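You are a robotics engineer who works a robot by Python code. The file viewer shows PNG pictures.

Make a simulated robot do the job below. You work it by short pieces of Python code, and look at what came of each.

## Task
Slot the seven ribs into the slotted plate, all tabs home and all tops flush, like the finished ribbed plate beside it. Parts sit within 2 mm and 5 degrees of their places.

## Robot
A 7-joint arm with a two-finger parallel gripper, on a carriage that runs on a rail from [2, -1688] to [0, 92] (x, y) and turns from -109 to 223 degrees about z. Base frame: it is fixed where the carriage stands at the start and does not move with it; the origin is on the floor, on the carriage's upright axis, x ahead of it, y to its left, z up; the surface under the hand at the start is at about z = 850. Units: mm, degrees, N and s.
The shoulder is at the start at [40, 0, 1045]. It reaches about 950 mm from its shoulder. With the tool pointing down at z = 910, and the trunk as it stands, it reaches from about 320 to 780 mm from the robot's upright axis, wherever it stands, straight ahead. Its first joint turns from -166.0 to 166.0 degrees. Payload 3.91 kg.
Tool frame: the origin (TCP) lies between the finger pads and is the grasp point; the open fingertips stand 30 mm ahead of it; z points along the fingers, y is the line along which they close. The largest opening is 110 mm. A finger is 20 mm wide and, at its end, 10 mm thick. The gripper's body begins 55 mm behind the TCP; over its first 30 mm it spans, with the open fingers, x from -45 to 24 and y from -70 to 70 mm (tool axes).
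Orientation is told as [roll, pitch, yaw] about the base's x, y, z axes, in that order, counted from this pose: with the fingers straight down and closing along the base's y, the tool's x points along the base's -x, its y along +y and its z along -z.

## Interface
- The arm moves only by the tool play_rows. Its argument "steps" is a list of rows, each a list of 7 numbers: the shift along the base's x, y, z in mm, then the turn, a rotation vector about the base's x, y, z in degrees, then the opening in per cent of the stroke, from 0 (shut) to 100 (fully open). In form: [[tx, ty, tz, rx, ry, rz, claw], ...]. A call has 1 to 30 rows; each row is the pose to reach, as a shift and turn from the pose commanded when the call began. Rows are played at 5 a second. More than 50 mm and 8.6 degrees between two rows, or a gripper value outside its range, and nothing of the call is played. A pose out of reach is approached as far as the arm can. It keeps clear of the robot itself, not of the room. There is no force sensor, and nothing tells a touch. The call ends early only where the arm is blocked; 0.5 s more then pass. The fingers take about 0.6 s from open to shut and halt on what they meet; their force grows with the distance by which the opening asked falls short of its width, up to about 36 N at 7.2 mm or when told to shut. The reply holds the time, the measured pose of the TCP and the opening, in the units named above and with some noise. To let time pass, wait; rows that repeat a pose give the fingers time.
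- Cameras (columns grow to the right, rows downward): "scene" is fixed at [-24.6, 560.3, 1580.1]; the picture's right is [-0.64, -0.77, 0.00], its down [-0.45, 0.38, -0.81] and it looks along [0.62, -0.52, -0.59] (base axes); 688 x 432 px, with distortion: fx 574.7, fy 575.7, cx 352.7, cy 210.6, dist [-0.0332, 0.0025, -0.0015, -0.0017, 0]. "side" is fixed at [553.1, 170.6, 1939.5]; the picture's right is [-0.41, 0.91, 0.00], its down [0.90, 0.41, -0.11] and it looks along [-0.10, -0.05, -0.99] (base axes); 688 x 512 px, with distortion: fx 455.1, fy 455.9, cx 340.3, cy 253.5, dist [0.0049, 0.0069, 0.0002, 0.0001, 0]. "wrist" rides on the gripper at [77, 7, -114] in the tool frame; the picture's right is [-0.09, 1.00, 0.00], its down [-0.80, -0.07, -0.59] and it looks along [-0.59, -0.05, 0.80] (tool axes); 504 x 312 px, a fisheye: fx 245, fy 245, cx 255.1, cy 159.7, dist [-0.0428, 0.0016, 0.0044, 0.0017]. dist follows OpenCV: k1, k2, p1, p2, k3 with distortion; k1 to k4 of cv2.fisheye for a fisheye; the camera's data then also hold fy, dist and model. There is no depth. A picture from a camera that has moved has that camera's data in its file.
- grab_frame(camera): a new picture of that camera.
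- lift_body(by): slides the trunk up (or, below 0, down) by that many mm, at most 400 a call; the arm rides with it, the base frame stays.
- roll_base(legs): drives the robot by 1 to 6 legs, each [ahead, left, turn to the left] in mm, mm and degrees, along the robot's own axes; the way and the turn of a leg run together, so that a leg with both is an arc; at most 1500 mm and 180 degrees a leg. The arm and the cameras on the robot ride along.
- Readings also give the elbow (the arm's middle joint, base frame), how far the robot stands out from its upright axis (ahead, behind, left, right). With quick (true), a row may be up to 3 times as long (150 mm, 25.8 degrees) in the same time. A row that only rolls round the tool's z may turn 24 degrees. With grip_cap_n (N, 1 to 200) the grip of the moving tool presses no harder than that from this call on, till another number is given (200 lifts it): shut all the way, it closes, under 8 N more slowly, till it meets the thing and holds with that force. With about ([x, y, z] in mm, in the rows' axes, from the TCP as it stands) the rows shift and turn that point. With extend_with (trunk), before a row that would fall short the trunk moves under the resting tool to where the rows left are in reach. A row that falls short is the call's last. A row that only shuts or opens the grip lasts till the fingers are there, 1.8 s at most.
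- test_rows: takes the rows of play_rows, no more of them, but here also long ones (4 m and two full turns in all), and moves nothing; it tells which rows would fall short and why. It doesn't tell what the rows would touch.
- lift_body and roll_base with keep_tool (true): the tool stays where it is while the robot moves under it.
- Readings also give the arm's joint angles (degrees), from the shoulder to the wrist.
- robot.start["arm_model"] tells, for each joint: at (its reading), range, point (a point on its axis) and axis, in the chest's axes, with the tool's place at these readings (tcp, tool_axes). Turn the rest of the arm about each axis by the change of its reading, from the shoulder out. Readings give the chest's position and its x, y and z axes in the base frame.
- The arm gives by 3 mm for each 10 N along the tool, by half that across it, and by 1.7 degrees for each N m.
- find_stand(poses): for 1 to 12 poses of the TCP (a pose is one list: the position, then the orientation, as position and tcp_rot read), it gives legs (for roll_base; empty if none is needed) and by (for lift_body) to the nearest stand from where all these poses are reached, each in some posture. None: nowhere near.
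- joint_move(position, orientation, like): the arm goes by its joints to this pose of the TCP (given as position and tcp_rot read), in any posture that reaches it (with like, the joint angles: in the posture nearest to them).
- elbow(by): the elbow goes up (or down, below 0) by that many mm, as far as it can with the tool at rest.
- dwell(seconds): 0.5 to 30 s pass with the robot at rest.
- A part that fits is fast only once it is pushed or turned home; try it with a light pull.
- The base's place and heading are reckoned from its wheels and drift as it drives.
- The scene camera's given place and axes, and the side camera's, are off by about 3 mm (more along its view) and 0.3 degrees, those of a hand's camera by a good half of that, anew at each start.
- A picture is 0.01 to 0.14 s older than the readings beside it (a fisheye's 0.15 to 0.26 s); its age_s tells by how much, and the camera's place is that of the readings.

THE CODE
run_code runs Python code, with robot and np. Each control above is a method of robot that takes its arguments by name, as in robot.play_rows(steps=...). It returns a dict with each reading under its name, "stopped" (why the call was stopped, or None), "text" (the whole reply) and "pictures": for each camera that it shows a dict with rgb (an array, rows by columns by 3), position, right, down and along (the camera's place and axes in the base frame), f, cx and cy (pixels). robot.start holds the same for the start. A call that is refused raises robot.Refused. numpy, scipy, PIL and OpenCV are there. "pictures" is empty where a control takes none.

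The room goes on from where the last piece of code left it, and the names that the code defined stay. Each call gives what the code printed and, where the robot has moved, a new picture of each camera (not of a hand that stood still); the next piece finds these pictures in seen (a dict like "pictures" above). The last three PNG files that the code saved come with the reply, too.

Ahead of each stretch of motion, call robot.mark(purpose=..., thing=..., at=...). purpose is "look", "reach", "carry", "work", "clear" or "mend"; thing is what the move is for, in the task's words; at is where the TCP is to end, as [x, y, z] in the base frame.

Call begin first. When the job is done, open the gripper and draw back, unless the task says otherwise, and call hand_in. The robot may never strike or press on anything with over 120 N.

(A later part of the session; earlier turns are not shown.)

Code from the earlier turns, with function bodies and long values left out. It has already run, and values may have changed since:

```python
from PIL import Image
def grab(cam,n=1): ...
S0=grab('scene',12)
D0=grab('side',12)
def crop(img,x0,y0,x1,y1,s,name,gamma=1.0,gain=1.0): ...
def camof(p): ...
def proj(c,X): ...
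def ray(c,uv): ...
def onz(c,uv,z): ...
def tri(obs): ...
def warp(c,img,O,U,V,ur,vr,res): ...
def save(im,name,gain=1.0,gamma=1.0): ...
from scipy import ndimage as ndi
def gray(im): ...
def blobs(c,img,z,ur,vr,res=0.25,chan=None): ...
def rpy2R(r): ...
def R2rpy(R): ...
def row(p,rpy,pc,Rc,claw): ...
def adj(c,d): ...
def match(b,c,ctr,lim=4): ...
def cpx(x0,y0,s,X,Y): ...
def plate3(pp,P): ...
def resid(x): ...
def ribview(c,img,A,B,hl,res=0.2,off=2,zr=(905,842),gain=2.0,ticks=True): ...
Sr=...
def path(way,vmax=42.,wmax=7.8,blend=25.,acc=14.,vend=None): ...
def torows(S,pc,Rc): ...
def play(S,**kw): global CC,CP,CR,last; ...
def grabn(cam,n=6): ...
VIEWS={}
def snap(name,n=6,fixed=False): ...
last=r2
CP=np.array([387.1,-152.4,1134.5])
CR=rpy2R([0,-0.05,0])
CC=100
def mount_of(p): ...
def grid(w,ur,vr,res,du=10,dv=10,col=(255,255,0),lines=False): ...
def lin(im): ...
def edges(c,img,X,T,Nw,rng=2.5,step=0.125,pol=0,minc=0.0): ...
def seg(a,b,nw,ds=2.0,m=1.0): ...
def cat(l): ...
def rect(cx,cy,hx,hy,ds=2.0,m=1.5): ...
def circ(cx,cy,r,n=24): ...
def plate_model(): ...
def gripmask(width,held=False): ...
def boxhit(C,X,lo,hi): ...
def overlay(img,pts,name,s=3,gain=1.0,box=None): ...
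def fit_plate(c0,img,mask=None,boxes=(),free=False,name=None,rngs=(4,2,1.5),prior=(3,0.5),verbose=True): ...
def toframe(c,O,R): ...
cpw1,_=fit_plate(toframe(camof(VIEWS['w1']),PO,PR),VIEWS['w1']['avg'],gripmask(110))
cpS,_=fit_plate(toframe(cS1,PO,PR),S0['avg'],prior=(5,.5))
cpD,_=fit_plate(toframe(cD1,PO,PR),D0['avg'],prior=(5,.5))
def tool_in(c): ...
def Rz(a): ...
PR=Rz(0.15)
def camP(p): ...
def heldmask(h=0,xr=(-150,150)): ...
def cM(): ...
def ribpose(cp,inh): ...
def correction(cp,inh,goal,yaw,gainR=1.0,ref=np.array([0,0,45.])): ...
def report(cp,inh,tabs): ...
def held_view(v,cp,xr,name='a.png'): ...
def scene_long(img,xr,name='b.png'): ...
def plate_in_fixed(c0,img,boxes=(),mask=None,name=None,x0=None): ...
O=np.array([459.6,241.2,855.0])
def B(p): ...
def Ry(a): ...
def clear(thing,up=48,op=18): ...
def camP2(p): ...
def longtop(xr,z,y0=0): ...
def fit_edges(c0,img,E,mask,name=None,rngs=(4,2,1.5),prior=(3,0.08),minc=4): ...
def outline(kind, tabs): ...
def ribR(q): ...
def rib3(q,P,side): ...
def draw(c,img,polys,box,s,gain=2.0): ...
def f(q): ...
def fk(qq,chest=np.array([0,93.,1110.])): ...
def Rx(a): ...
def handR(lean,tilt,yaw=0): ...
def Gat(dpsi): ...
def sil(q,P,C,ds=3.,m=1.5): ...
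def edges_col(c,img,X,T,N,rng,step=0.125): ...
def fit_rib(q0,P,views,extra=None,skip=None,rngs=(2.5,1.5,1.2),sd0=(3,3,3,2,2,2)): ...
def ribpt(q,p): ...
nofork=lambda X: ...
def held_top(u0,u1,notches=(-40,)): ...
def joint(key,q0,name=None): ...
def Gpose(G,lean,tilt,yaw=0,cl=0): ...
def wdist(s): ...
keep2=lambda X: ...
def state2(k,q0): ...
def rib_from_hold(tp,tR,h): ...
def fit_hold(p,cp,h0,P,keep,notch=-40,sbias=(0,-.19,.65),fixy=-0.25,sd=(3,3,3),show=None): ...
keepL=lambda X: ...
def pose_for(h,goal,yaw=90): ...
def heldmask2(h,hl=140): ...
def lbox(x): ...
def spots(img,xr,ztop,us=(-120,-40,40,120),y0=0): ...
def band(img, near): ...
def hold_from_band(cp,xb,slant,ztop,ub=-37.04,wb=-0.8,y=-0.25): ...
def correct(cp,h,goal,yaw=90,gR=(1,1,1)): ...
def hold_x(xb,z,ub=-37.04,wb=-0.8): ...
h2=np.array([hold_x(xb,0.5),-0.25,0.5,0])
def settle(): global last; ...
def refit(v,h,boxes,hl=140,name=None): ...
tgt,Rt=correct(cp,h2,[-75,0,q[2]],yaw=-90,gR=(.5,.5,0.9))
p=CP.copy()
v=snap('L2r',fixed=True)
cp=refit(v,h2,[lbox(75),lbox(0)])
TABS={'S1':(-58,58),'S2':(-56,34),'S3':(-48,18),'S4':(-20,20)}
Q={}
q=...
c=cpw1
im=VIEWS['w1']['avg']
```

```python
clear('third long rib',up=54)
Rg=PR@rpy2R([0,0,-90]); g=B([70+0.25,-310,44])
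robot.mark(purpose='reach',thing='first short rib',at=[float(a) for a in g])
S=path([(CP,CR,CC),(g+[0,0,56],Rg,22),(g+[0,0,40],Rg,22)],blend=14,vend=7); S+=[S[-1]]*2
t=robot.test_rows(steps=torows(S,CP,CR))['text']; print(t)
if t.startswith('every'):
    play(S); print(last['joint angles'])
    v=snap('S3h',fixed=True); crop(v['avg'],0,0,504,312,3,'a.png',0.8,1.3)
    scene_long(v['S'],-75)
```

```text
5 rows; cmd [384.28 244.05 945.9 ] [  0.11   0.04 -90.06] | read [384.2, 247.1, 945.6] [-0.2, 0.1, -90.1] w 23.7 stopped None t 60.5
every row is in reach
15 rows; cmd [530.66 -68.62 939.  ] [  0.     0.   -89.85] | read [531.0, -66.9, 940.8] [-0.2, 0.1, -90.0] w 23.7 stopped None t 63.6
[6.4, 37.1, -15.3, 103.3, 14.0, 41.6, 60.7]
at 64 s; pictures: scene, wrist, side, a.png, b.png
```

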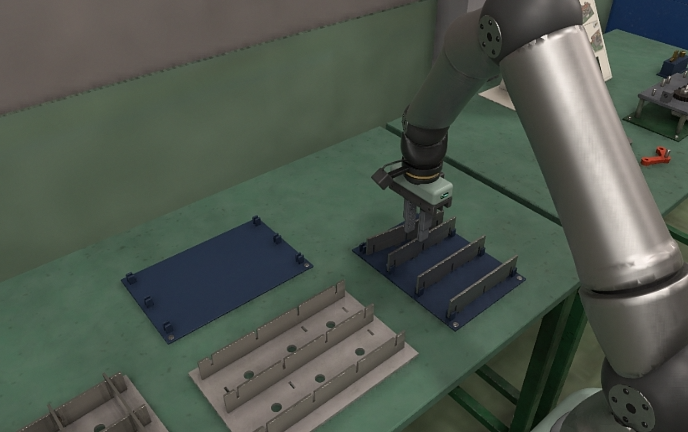

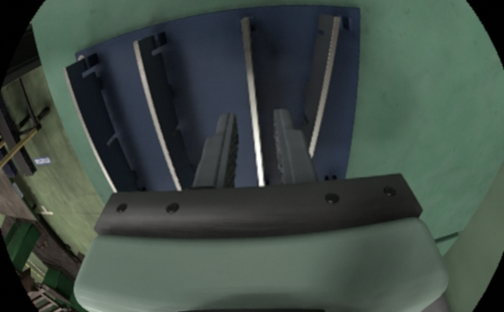

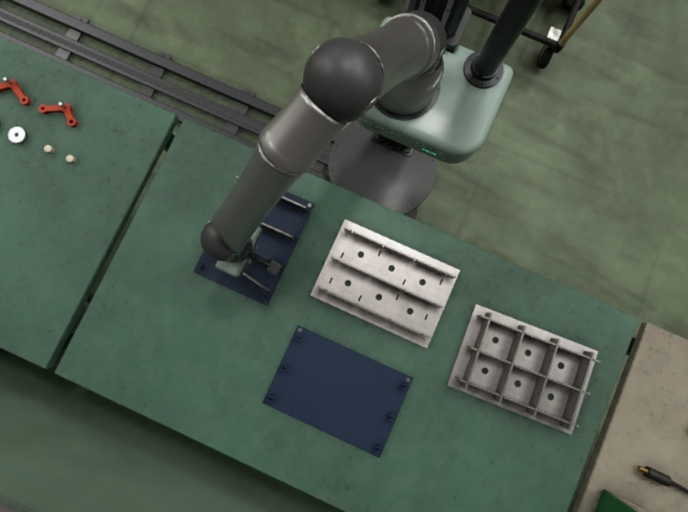

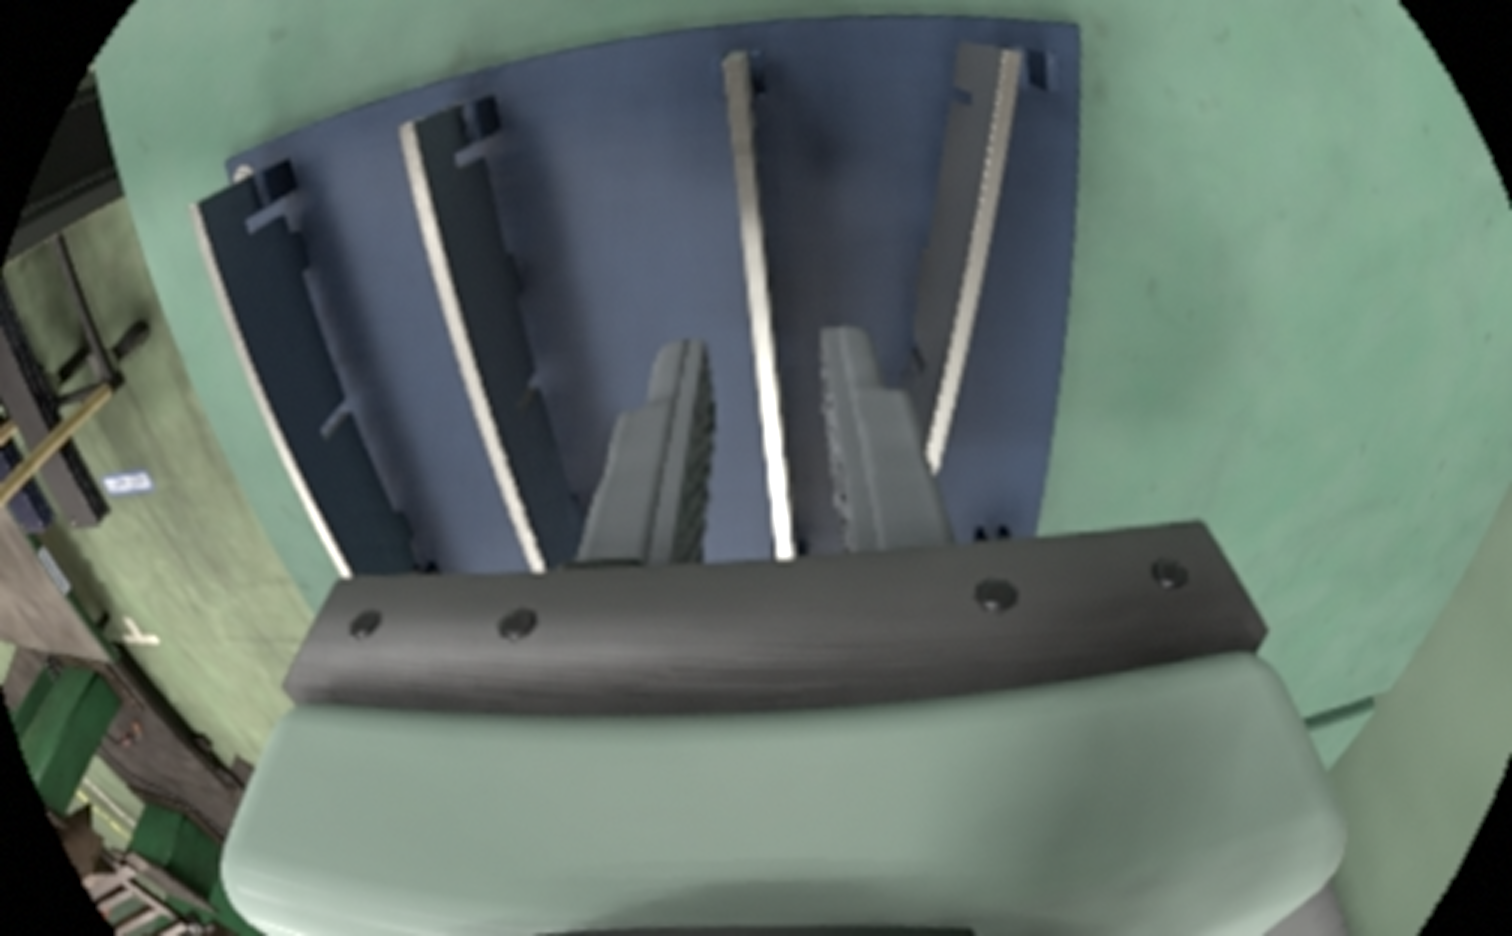

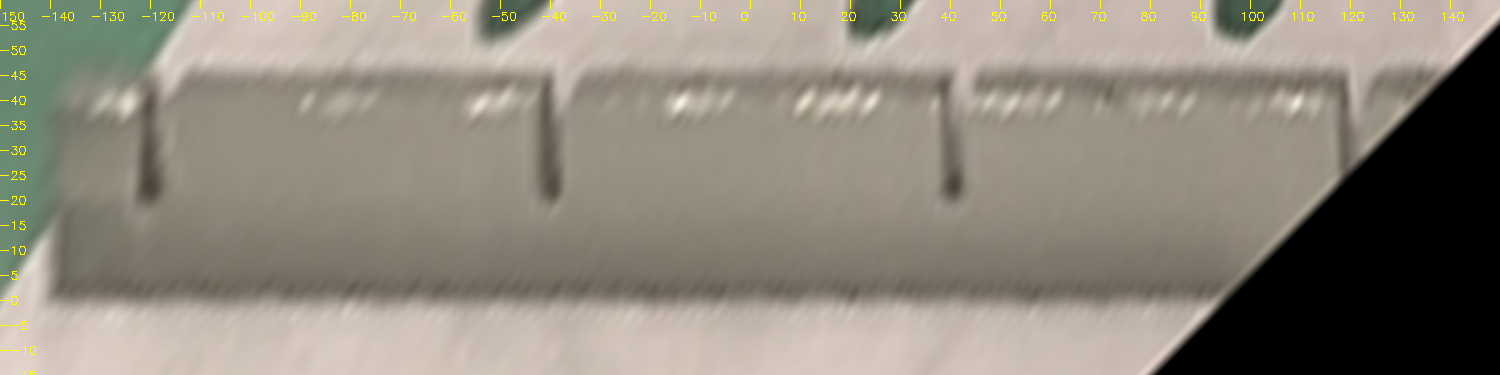

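```python
QS={'S1':np.array([-80,-330,43,0,0,0.]),'S2':np.array([-5,-330,43,0,0,0.]),'S3':np.array([70,-330,43,0,0,0.]),'S4':np.array([114.1,-328.4,43,0,0,-9.47])}
def shorttop(q):
    E=cat([seg([2*s,-88,0],[2*s,88,0],[-s,0,0],3,1) for s in(-1,1)]+[seg([-1.2,90*s,0],[1.2,90*s,0],[0,-s,0],0.3,0) for s in(-1,1)]); R=ribR(q)
    return [E[0]@R.T+q[:3],E[1]@R.T,E[2]@R.T]
cp=fit_edges(camP2(v),v['avg'],cat([shorttop(QS[k]) for k in('S1','S2','S3')]),gripmask(24),'a.png',rngs=(5,3,1.5,1.5),prior=(3,0.04))
tp,tR=tool_in(cp); print(tp,(CP-O)@PR,R2rpy(tR))
ims=[grid(warp(cp,v['avg'],QS[k][:3]+sd*2*ribR(QS[k])[:,0],ribR(QS[k])[:,1],[0,0,1],(-20,100),(3,-50),0.1)*3,(-20,100),(3,-50),0.1,5,5) for k,sd in(('S1',1),('S4',-1))]
Image.fromarray(np.vstack(ims)).save('b.png')
R=ribR(QS['S4']); Image.fromarray(grid(warp(cp,v['avg'],QS['S4'][:3],R[:,1],R[:,0],(-40,100),(-10,10),0.1)*1.5,(-40,100),(-10,10),0.1,5,2)).save('c.png')
```

```text
fit n 264 rms 0.21 [ 2.55 -0.53  0.57  0.11  0.16  0.05  0.08] sd [0.18 0.28 0.2  0.08 0.07 0.04 0.02]
[  71.29 -309.33   85.24] [  70.25 -310.     84.  ] [ -0.2    0.04 -90.11]
at 64 s; pictures: a.png, b.png, c.png
```

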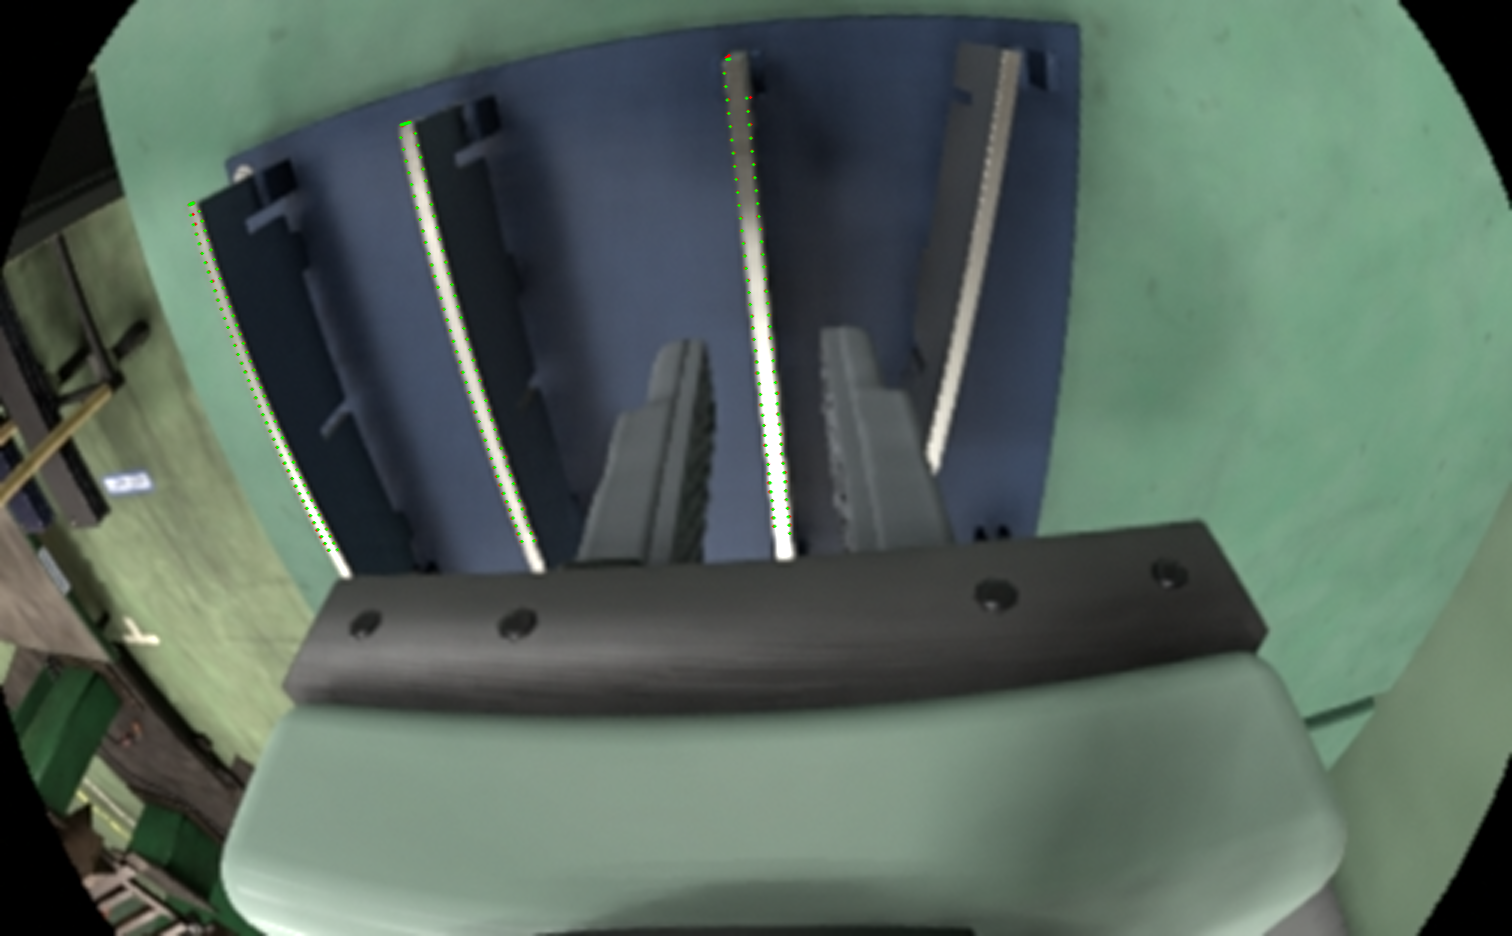

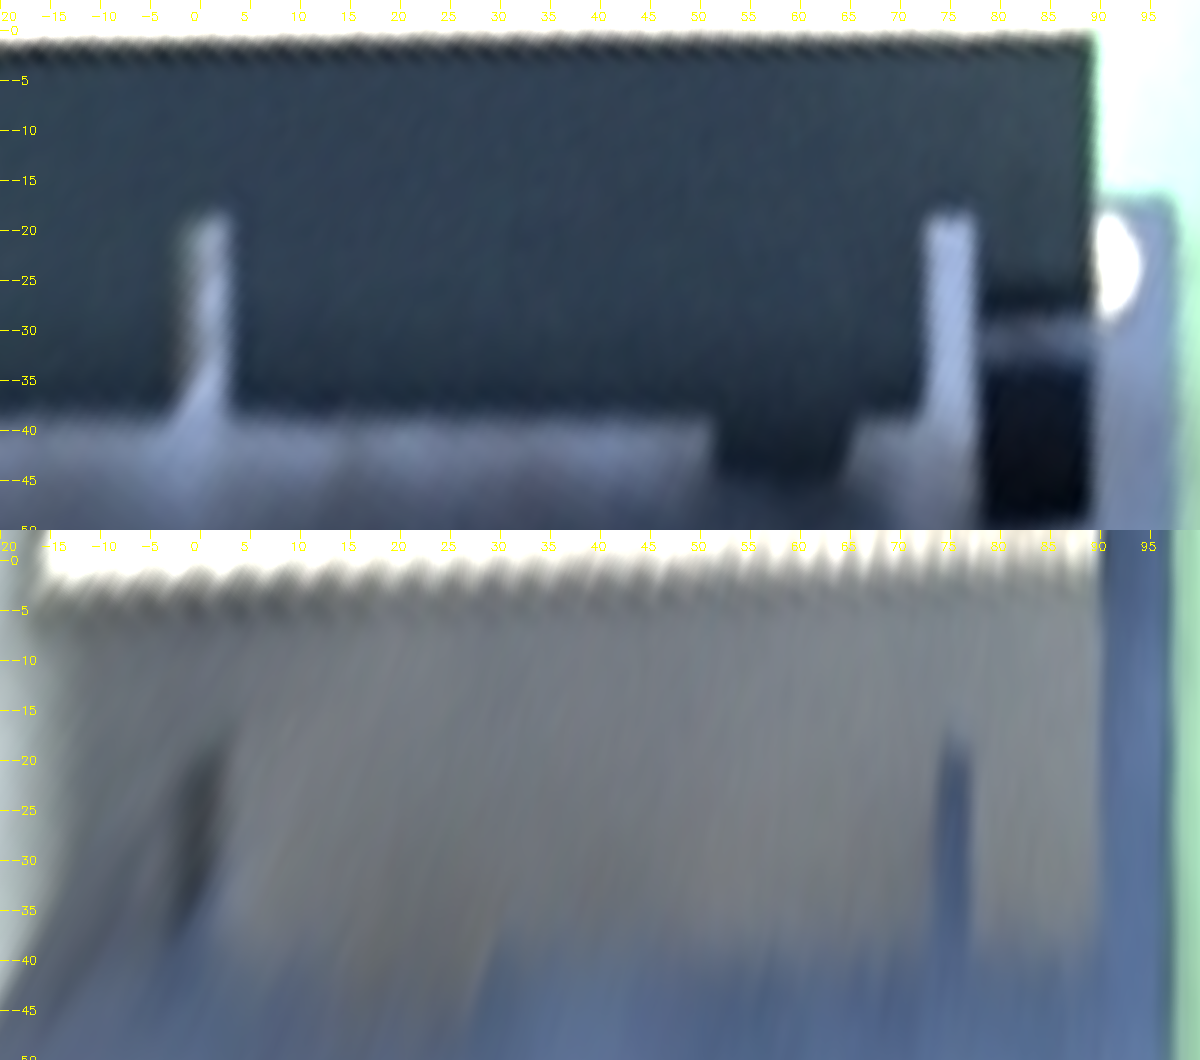

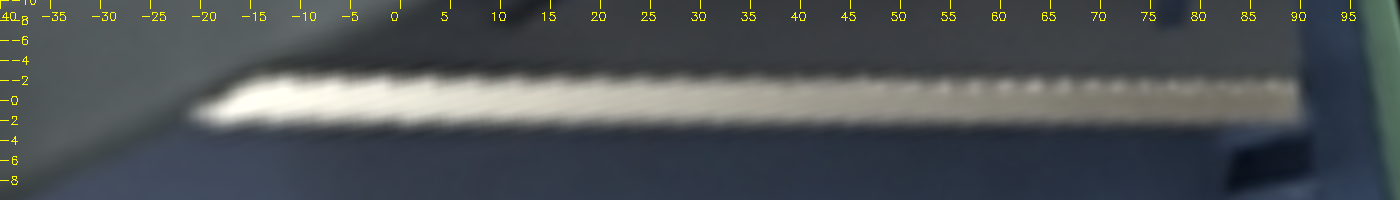

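```python
g=CP+PR@(np.array([70.3,-309.6,44.3])-tp); print(g)
robot.mark(purpose='reach',thing='first short rib',at=[float(a) for a in g])
S=path([(CP,CR,22),(g,CR,17)],acc=11,vend=8); S+=[(g,CR,0)]*2
play(S)
v=snap('S3g',fixed=True); crop(v['avg'],170,0,340,130,8,'a.png',0.8,1.3)
cp=fit_edges(adj(camP2(v),np.array([2.,-.5,.5,0,0,0])),v['avg'],cat([shorttop(QS[k]) for k in('S1','S2','S4')]),gripmask(4),'c.png',rngs=(5,3,1.5,1.5),prior=(3,0.04))
tp,tR=tool_in(cp); print(tp,(CP-O)@PR,R2rpy(tR),'hold',(QS['S3'][:3]-tp)@tR)
def endview(v,z,g=1.6): return grid(warp(cM(),v['avg'],[0,0,z],[1,0,0],[0,1,0],(82,22),(-8,8),0.05)*g,(82,22),(-8,8),0.05,2,2)
Image.fromarray(endview(v,1.3,2)).save('b.png')
```

```text
[529.68 -68.89 898.06]
6 rows; cmd [529.68 -68.89 898.06] [  0.     0.   -89.85] | read [530.0, -66.4, 896.8] [-0.2, 0.1, -90.0] w 3.7 stopped None t 65.5
fit n 202 rms 0.15 [-0.99  0.98 -0.46  0.1  -0.   -0.01  0.12] sd [0.08 0.12 0.06 0.05 0.03 0.02 0.02]
[  69.94 -309.16   42.66] [  69.26 -310.27   43.06] [ -0.21  -0.07 -90.03] hold [-20.84   0.08  -0.31]
at 66 s; pictures: scene, wrist, side, a.png, c.png, b.png
```

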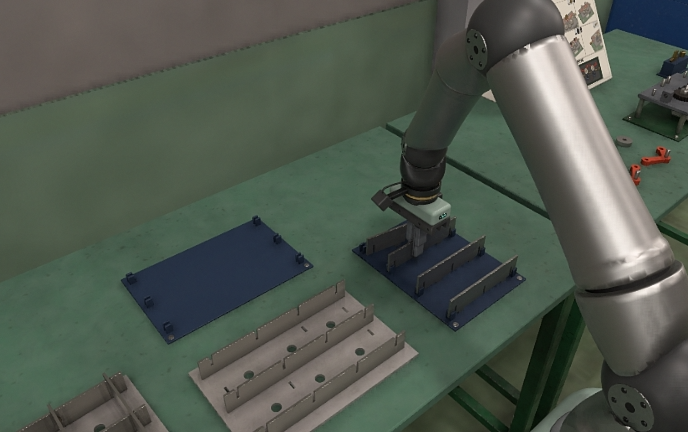

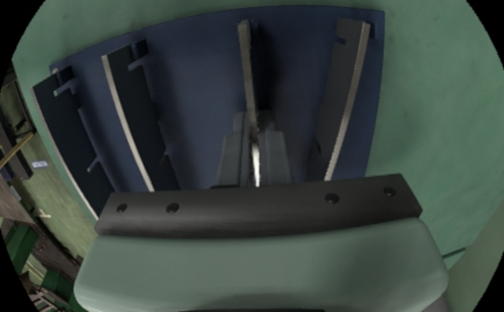

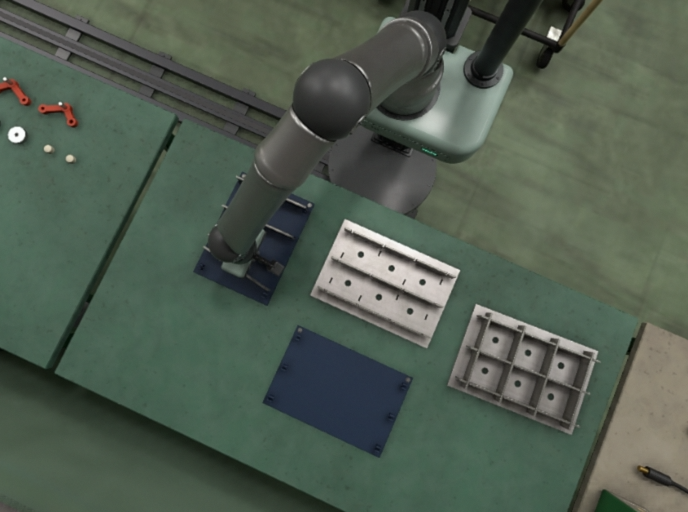

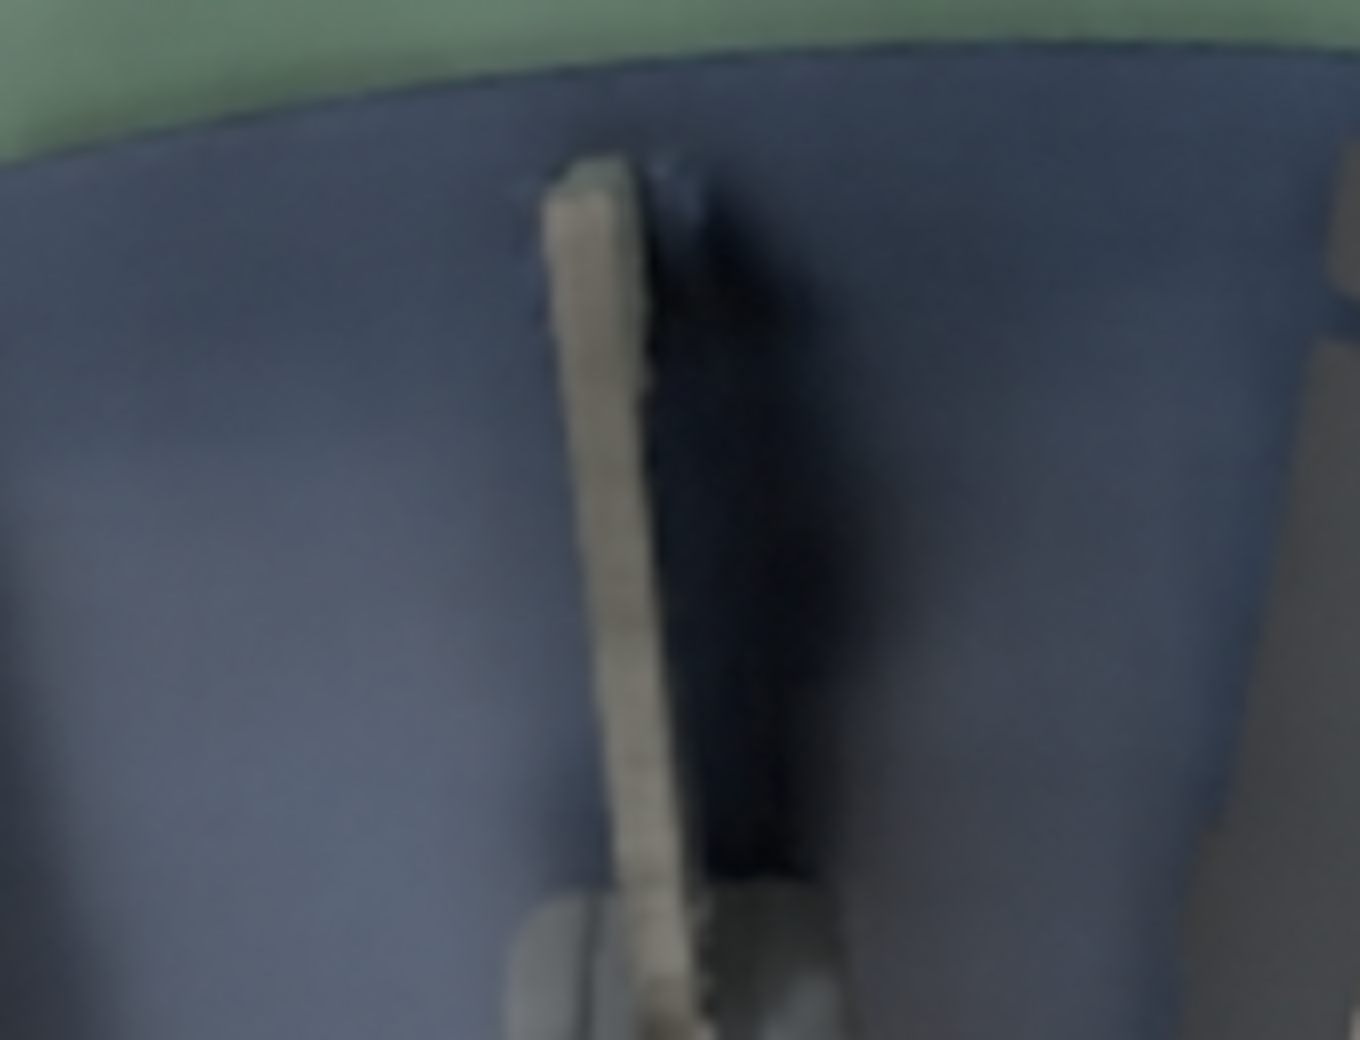

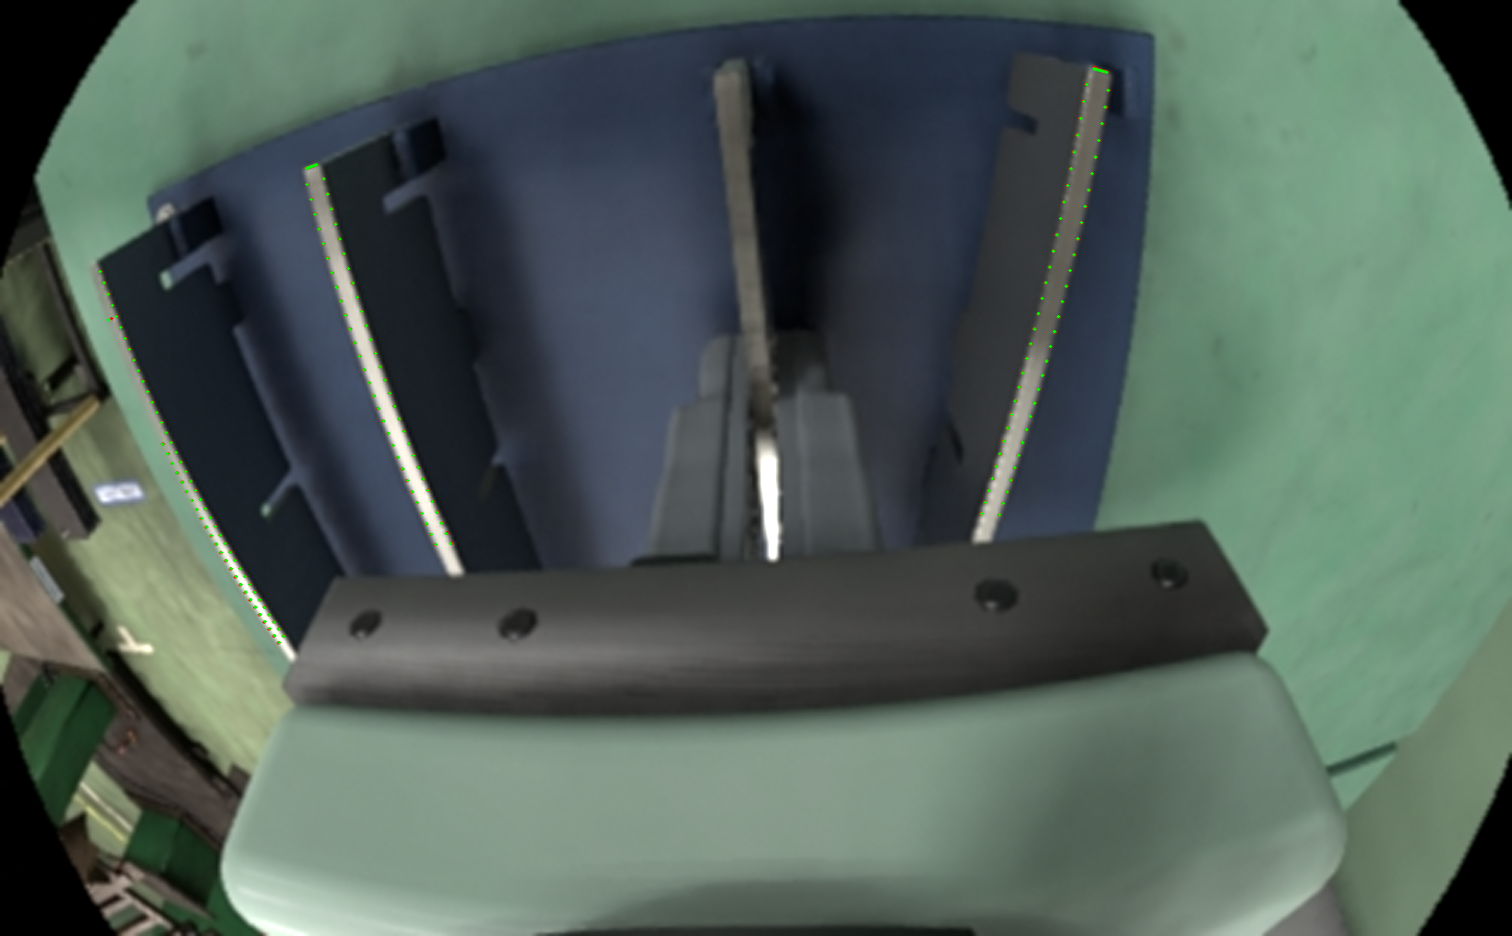

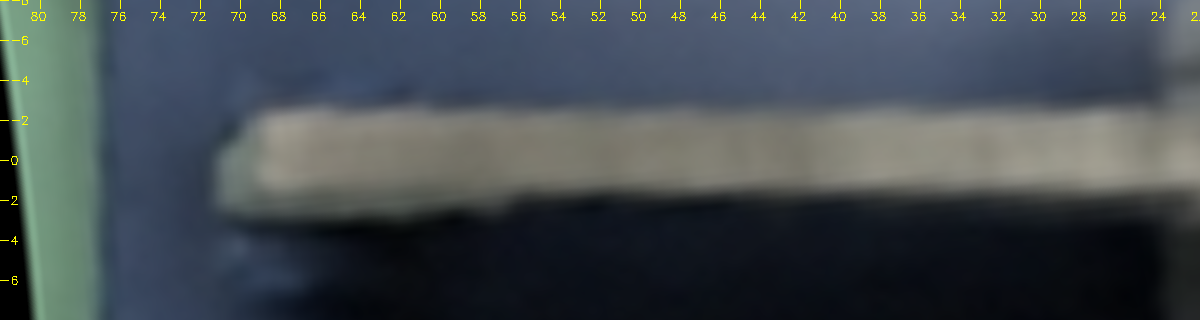

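```python
hS=np.array([-20.8,-0.28,-0.3,0.])
def carry_short(h,col,thing,ztop=83):
    pt,Rt=pose_for(h,[0,col,ztop],yaw=0)
    robot.mark(purpose='carry',thing=thing,at=[float(a) for a in pt-[0,0,ztop-40]])
    S=path([(CP,CR,0),(CP+[0,0,64],CR,0),(pt+[0,0,107-ztop],Rt,0),(pt,Rt,0)],blend=20,acc=11,vend=7,vmax=42,wmax=8.2); S+=[S[-1]]*2
    print(np.array([np.r_[ribpt(qq,[0,-90,-45]),ribpt(qq,[0,90,-45])] for qq in[rib_from_hold((s[0]-O)@PR,PR.T@s[1],h) for s in S]])[[0,1,2,3,4,-8,-7,-6,-5,-4,-3]])
    t=robot.test_rows(steps=torows(S,CP,CR))['text']; print(t)
    if t.startswith('every'): play(S); print(last['joint angles'])
carry_short(hS,-120,'first short rib')
v=snap('S3p',fixed=True)
LB=[lbox(75),lbox(0),lbox(-75)]
cp=refit(v,hS,LB,hl=90,name='c.png')
tp,tR=tool_in(cp); print(tp,(CP-O)@PR,R2rpy(tR)); q=rib_from_hold(tp,tR,hS); print(q)
Image.fromarray(endview(v,1.3,1.3)).save('b.png')
crop(v['S'],270,250,440,400,7,'a.png',1,1.5);
```

```text
[[  68.98 -241.07    5.92   68.98 -421.07    5.92]
 [  68.98 -241.07   24.3    68.98 -421.07   24.3 ]
 [  68.23 -240.35   51.72   69.3  -420.35   51.72]
 [  55.59 -228.63   62.34   74.63 -407.62   62.34]
 [  37.96 -213.32   62.3    81.9  -387.88   62.3 ]
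 [ -76.42 -131.1    62.05   99.59 -168.83   62.05]
 [ -83.58 -125.52   62.02   95.41 -144.51   62.02]
 [ -88.16 -121.65   59.66   91.75 -127.35   59.66]
 [ -89.94 -120.05   51.45   90.06 -120.24   51.45]
 [ -90.   -120.     41.44   90.   -120.     41.44]
 [ -90.   -120.     38.     90.   -120.     38.  ]]
every row is in reach
20 rows; cmd [439.11 121.43 937.7 ] [0.   0.   0.15] | read [438.6, 123.3, 937.4] [-0.1, 0.1, 0.1] w 3.7 stopped None t 69.6
[0.9, 24.7, 5.7, 126.5, -5.0, 29.1, 8.6]
plate fit n 277 rms 0.15 d [ 0.  0.  0. -0.  0.  0.] bias [ 0.1  -0.13 -0.12] sd [0.19 0.11 0.13 0.03 0.05 0.02]
[ -21.4  -119.29   83.63] [ -20.8  -119.72   82.7 ] [-0.05 -0.11 -0.  ]
[  -0.6  -119.57   83.97    0.11   -0.05  -90.  ]
at 70 s; pictures: scene, wrist, side, c.png, b.png, a.png
```

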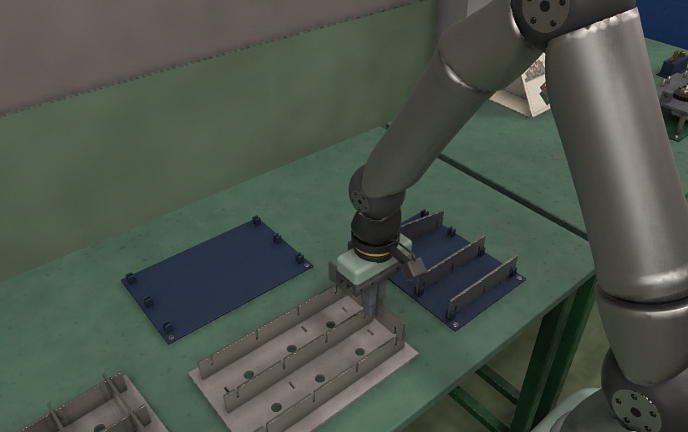

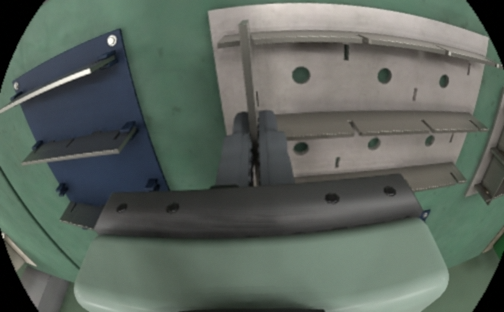

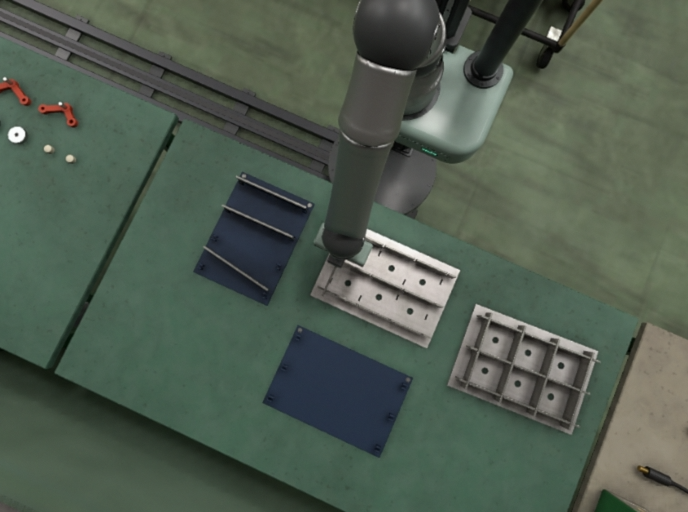

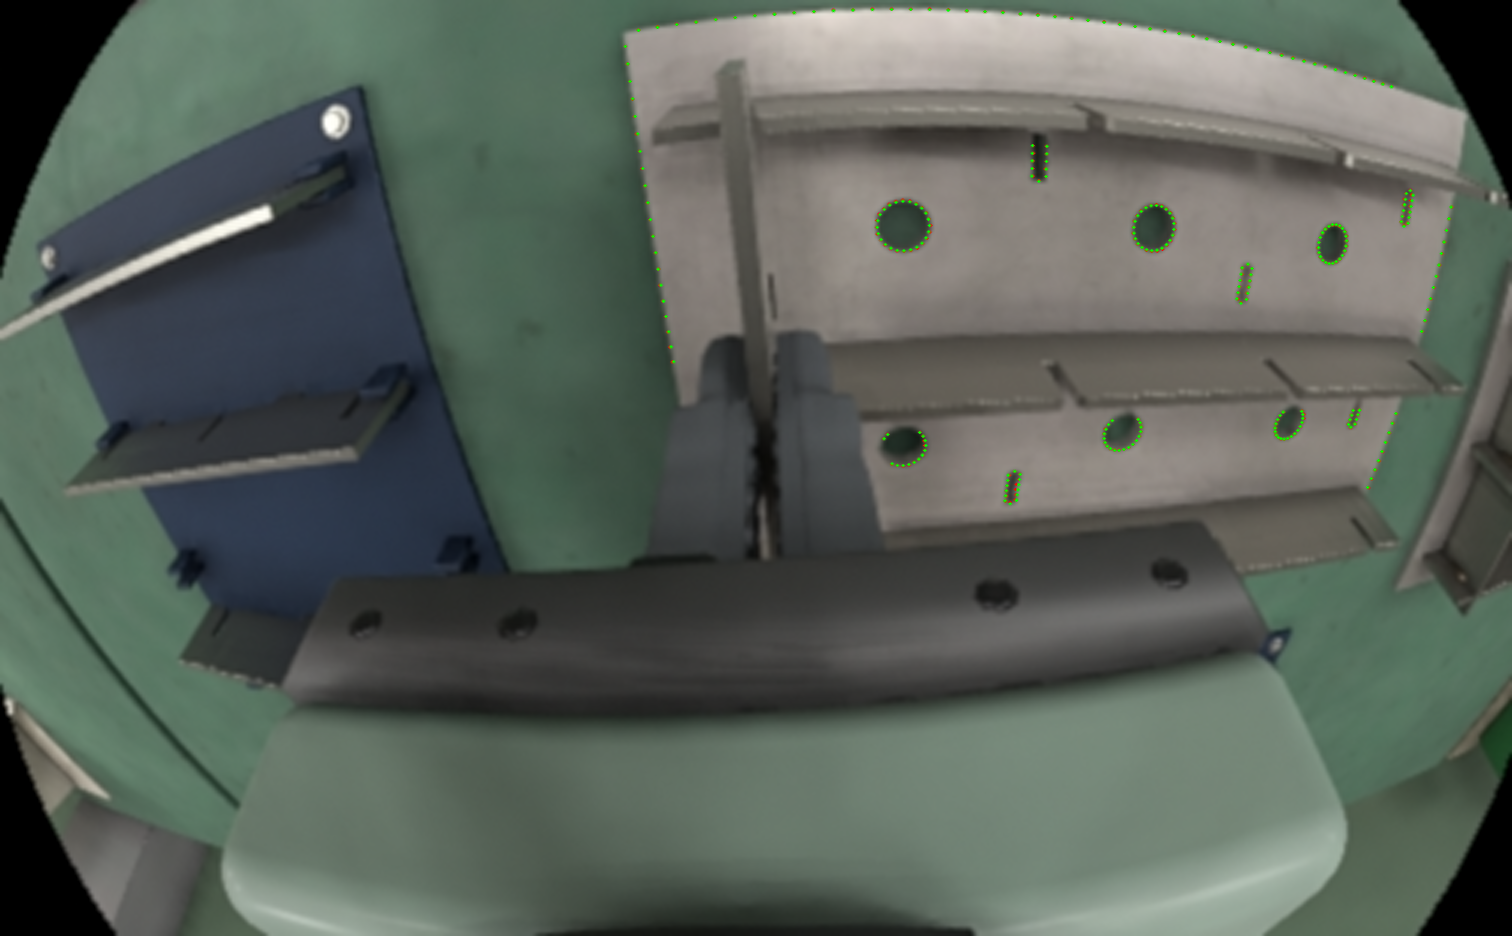

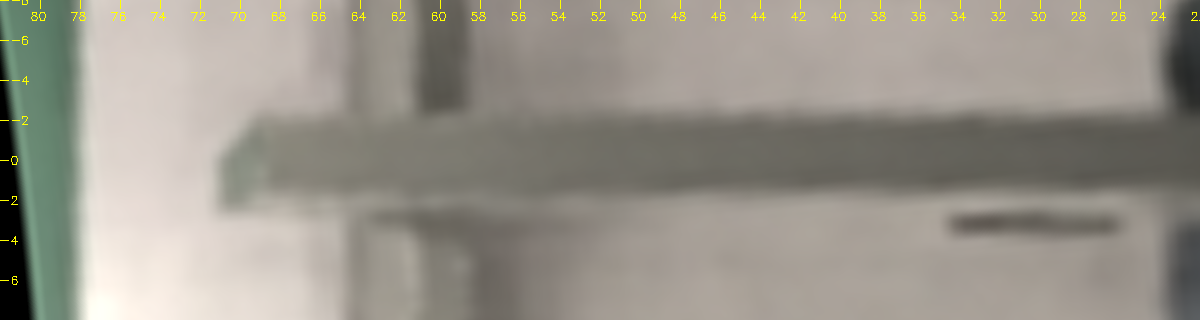

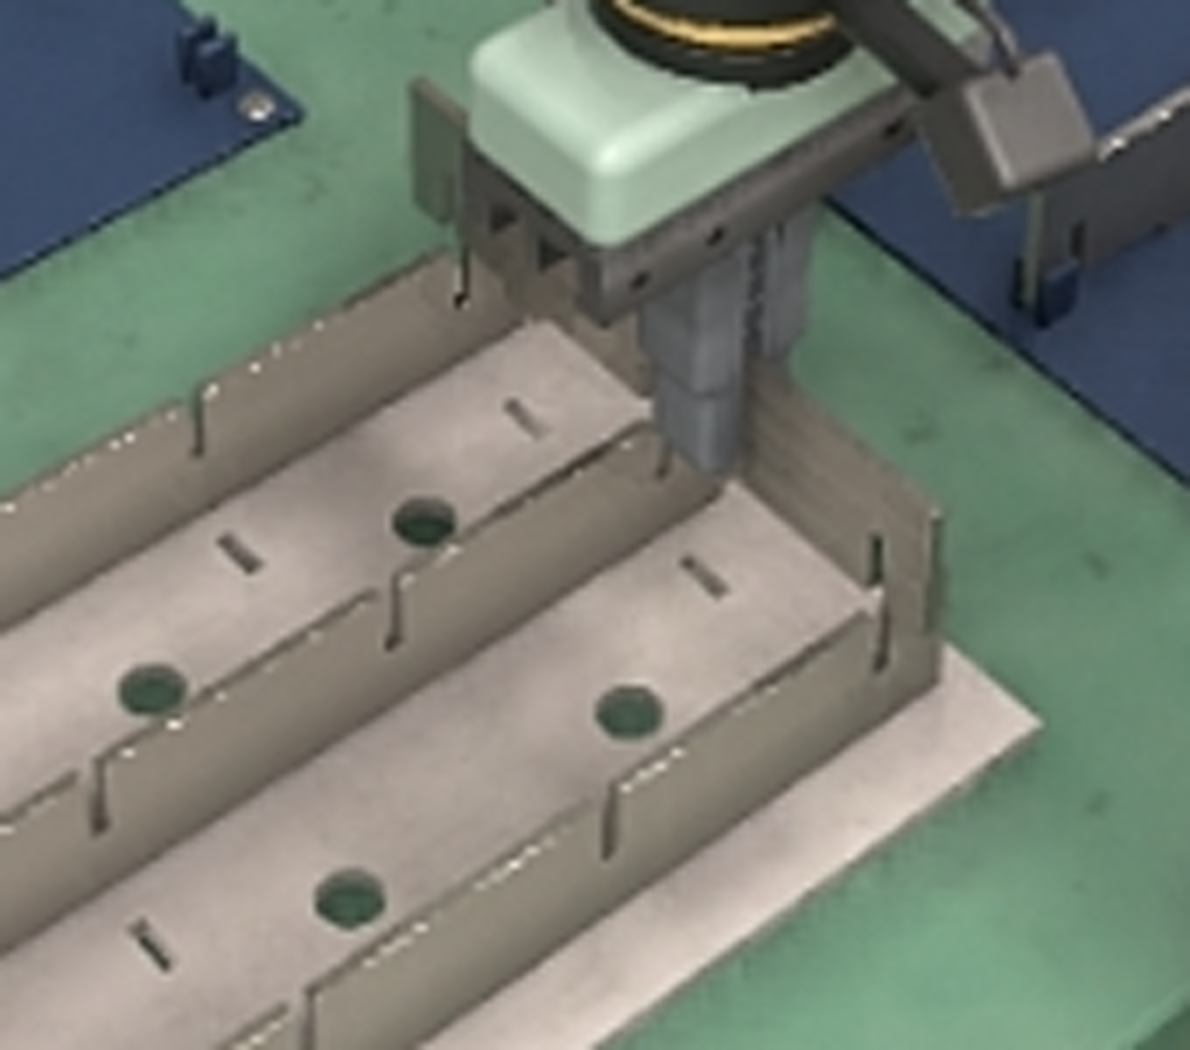

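```python
def shortinfo(v,h,tabs,col):
    cp=refit(v,h,LB+SB,hl=90); q=rib_from_hold(*tool_in(cp),h)
    print('rib',q,'\n notch mouths',*[ribpt(q,[0,u,-40]) for u in(-75,75)],'tabs',*[ribpt(q,[0,u,-45]) for u in tabs],'\n actual-cmd',tool_in(cp)[0]-(CP-O)@PR); return cp,q
SB=[]
tgt,Rt=correct(cp,hS,[0,-120,q[2]],yaw=0,gR=(.5,.5,0.7)); print(tgt-CP,R2rpy(Rt)-R2rpy(CR))
robot.mark(purpose='work',thing='first short rib',at=[float(a) for a in tgt-[0,0,44]])
play([(tgt+[0,0,d],Rt,0) for d in(-2,-8,-15,-20,-22,-22,-22)])
v=snap('S3q',fixed=True); cp,q=shortinfo(v,hS,(-18,48),-120)
Image.fromarray(endview(v,1.3,1.3)).save('b.png')
crop(v['S'],320,270,430,370,10,'a.png',1,1.5);
Image.fromarray(grid(warp(cp,v['avg'],[0,0,40],[0,1,0],[1,0,0],(-150,-20),(-100,-60),0.1)*1.3,(-150,-20),(-100,-60),0.1,5,5)).save('c.png')
```

```text
[ 0.56 -0.41  0.02] [0.02 0.05 0.  ]
7 rows; cmd [439.67 121.01 915.72] [0.02 0.05 0.15] | read [438.9, 121.8, 914.8] [-0.1, 0.1, 0.1] w 3.7 stopped None t 71.1
plate fit n 228 rms 0.13 d [ 0.01  0.    0.   -0.    0.    0.  ] bias [ 0.11 -0.1  -0.11] sd [0.17 0.1  0.12 0.03 0.05 0.02]
rib [  -0.   -120.58   61.78    0.13   -0.03  -90.08] 
 notch mouths [ -74.91 -120.5    21.6 ] [  75.09 -120.7    21.95] tabs [ -17.9  -120.58   16.73] [  48.1  -120.66   16.89] 
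 actual-cmd [-0.56 -0.14  0.71]
at 71 s; pictures: scene, wrist, side, b.png, a.png, c.png
```

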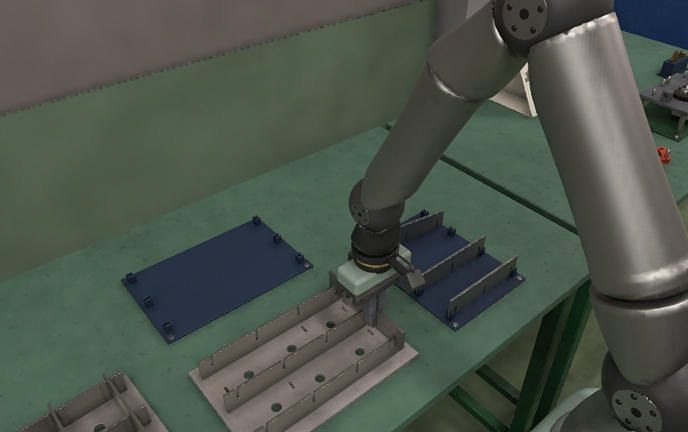

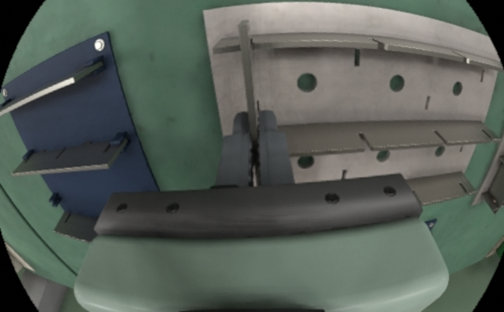

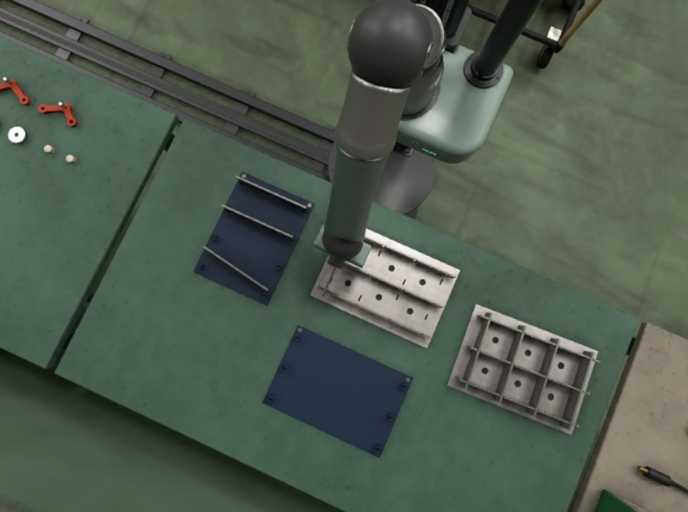

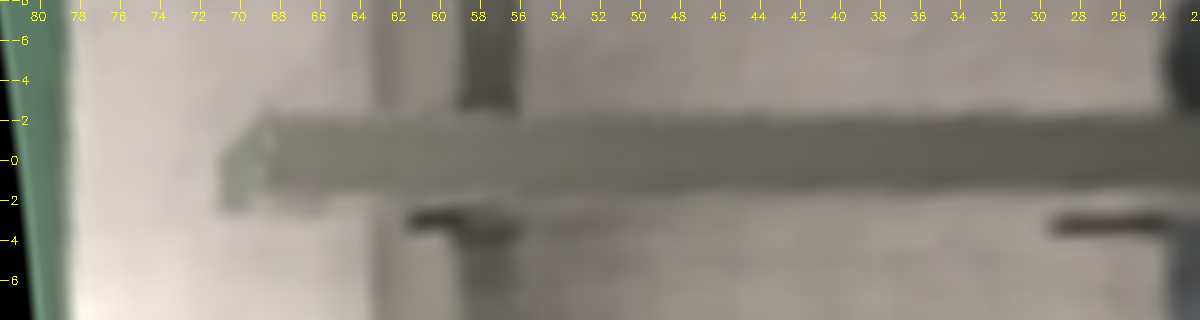

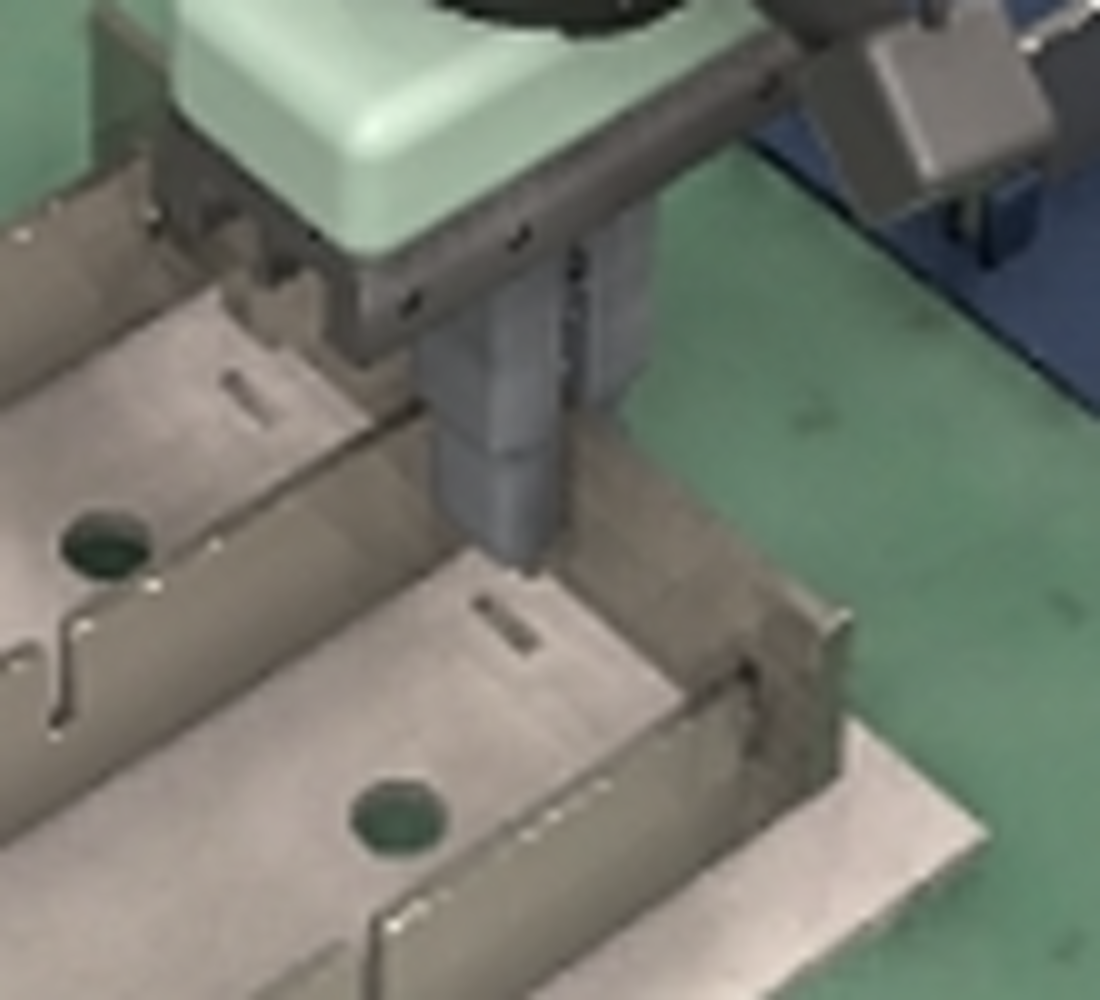

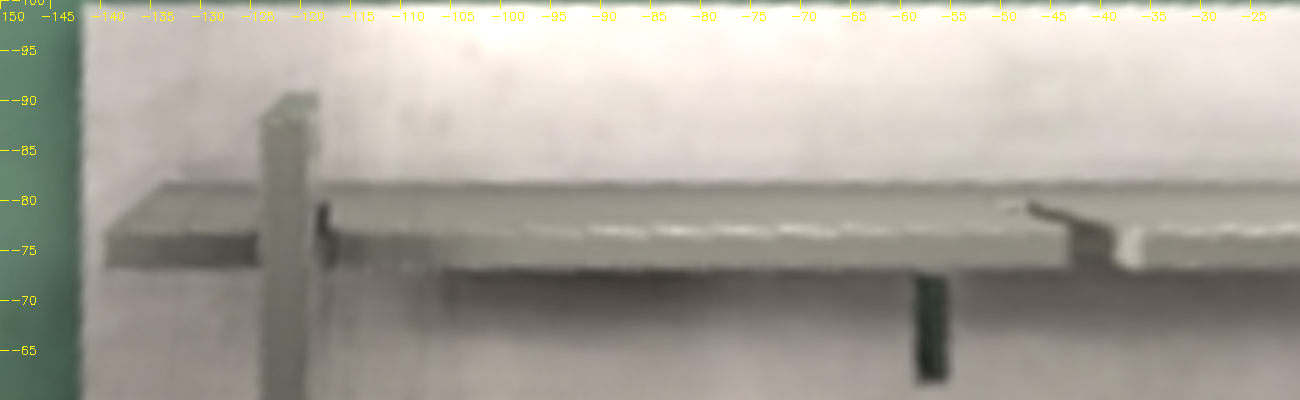

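```python
import inspect
print(CP,R2rpy(CR),CC,hS,q,QS,TABS,SB,LB)
```

```text
[439.67 121.01 915.72] [0.02 0.05 0.15] 0 [-20.8   -0.28  -0.3    0.  ] [  -0.   -120.58   61.78    0.13   -0.03  -90.08] {'S1': array([ -80., -330.,   43.,    0.,    0.,    0.]), 'S2': array([  -5., -330.,   43.,    0.,    0.,    0.]), 'S3': array([  70., -330.,   43.,    0.,    0.,    0.]), 'S4': array([ 114.1 , -328.4 ,   43.  ,    0.  ,    0.  ,   -9.47])} {'S1': (-58, 58), 'S2': (-56, 34), 'S3': (-48, 18), 'S4': (-20, 20)} [] [([71, -142, -1], [79, 142, 42]), ([-4, -142, -1], [4, 142, 42]), ([-79, -142, -1], [-71, 142, 42])]
at 71 s; pictures: none, as the robot has not moved
```

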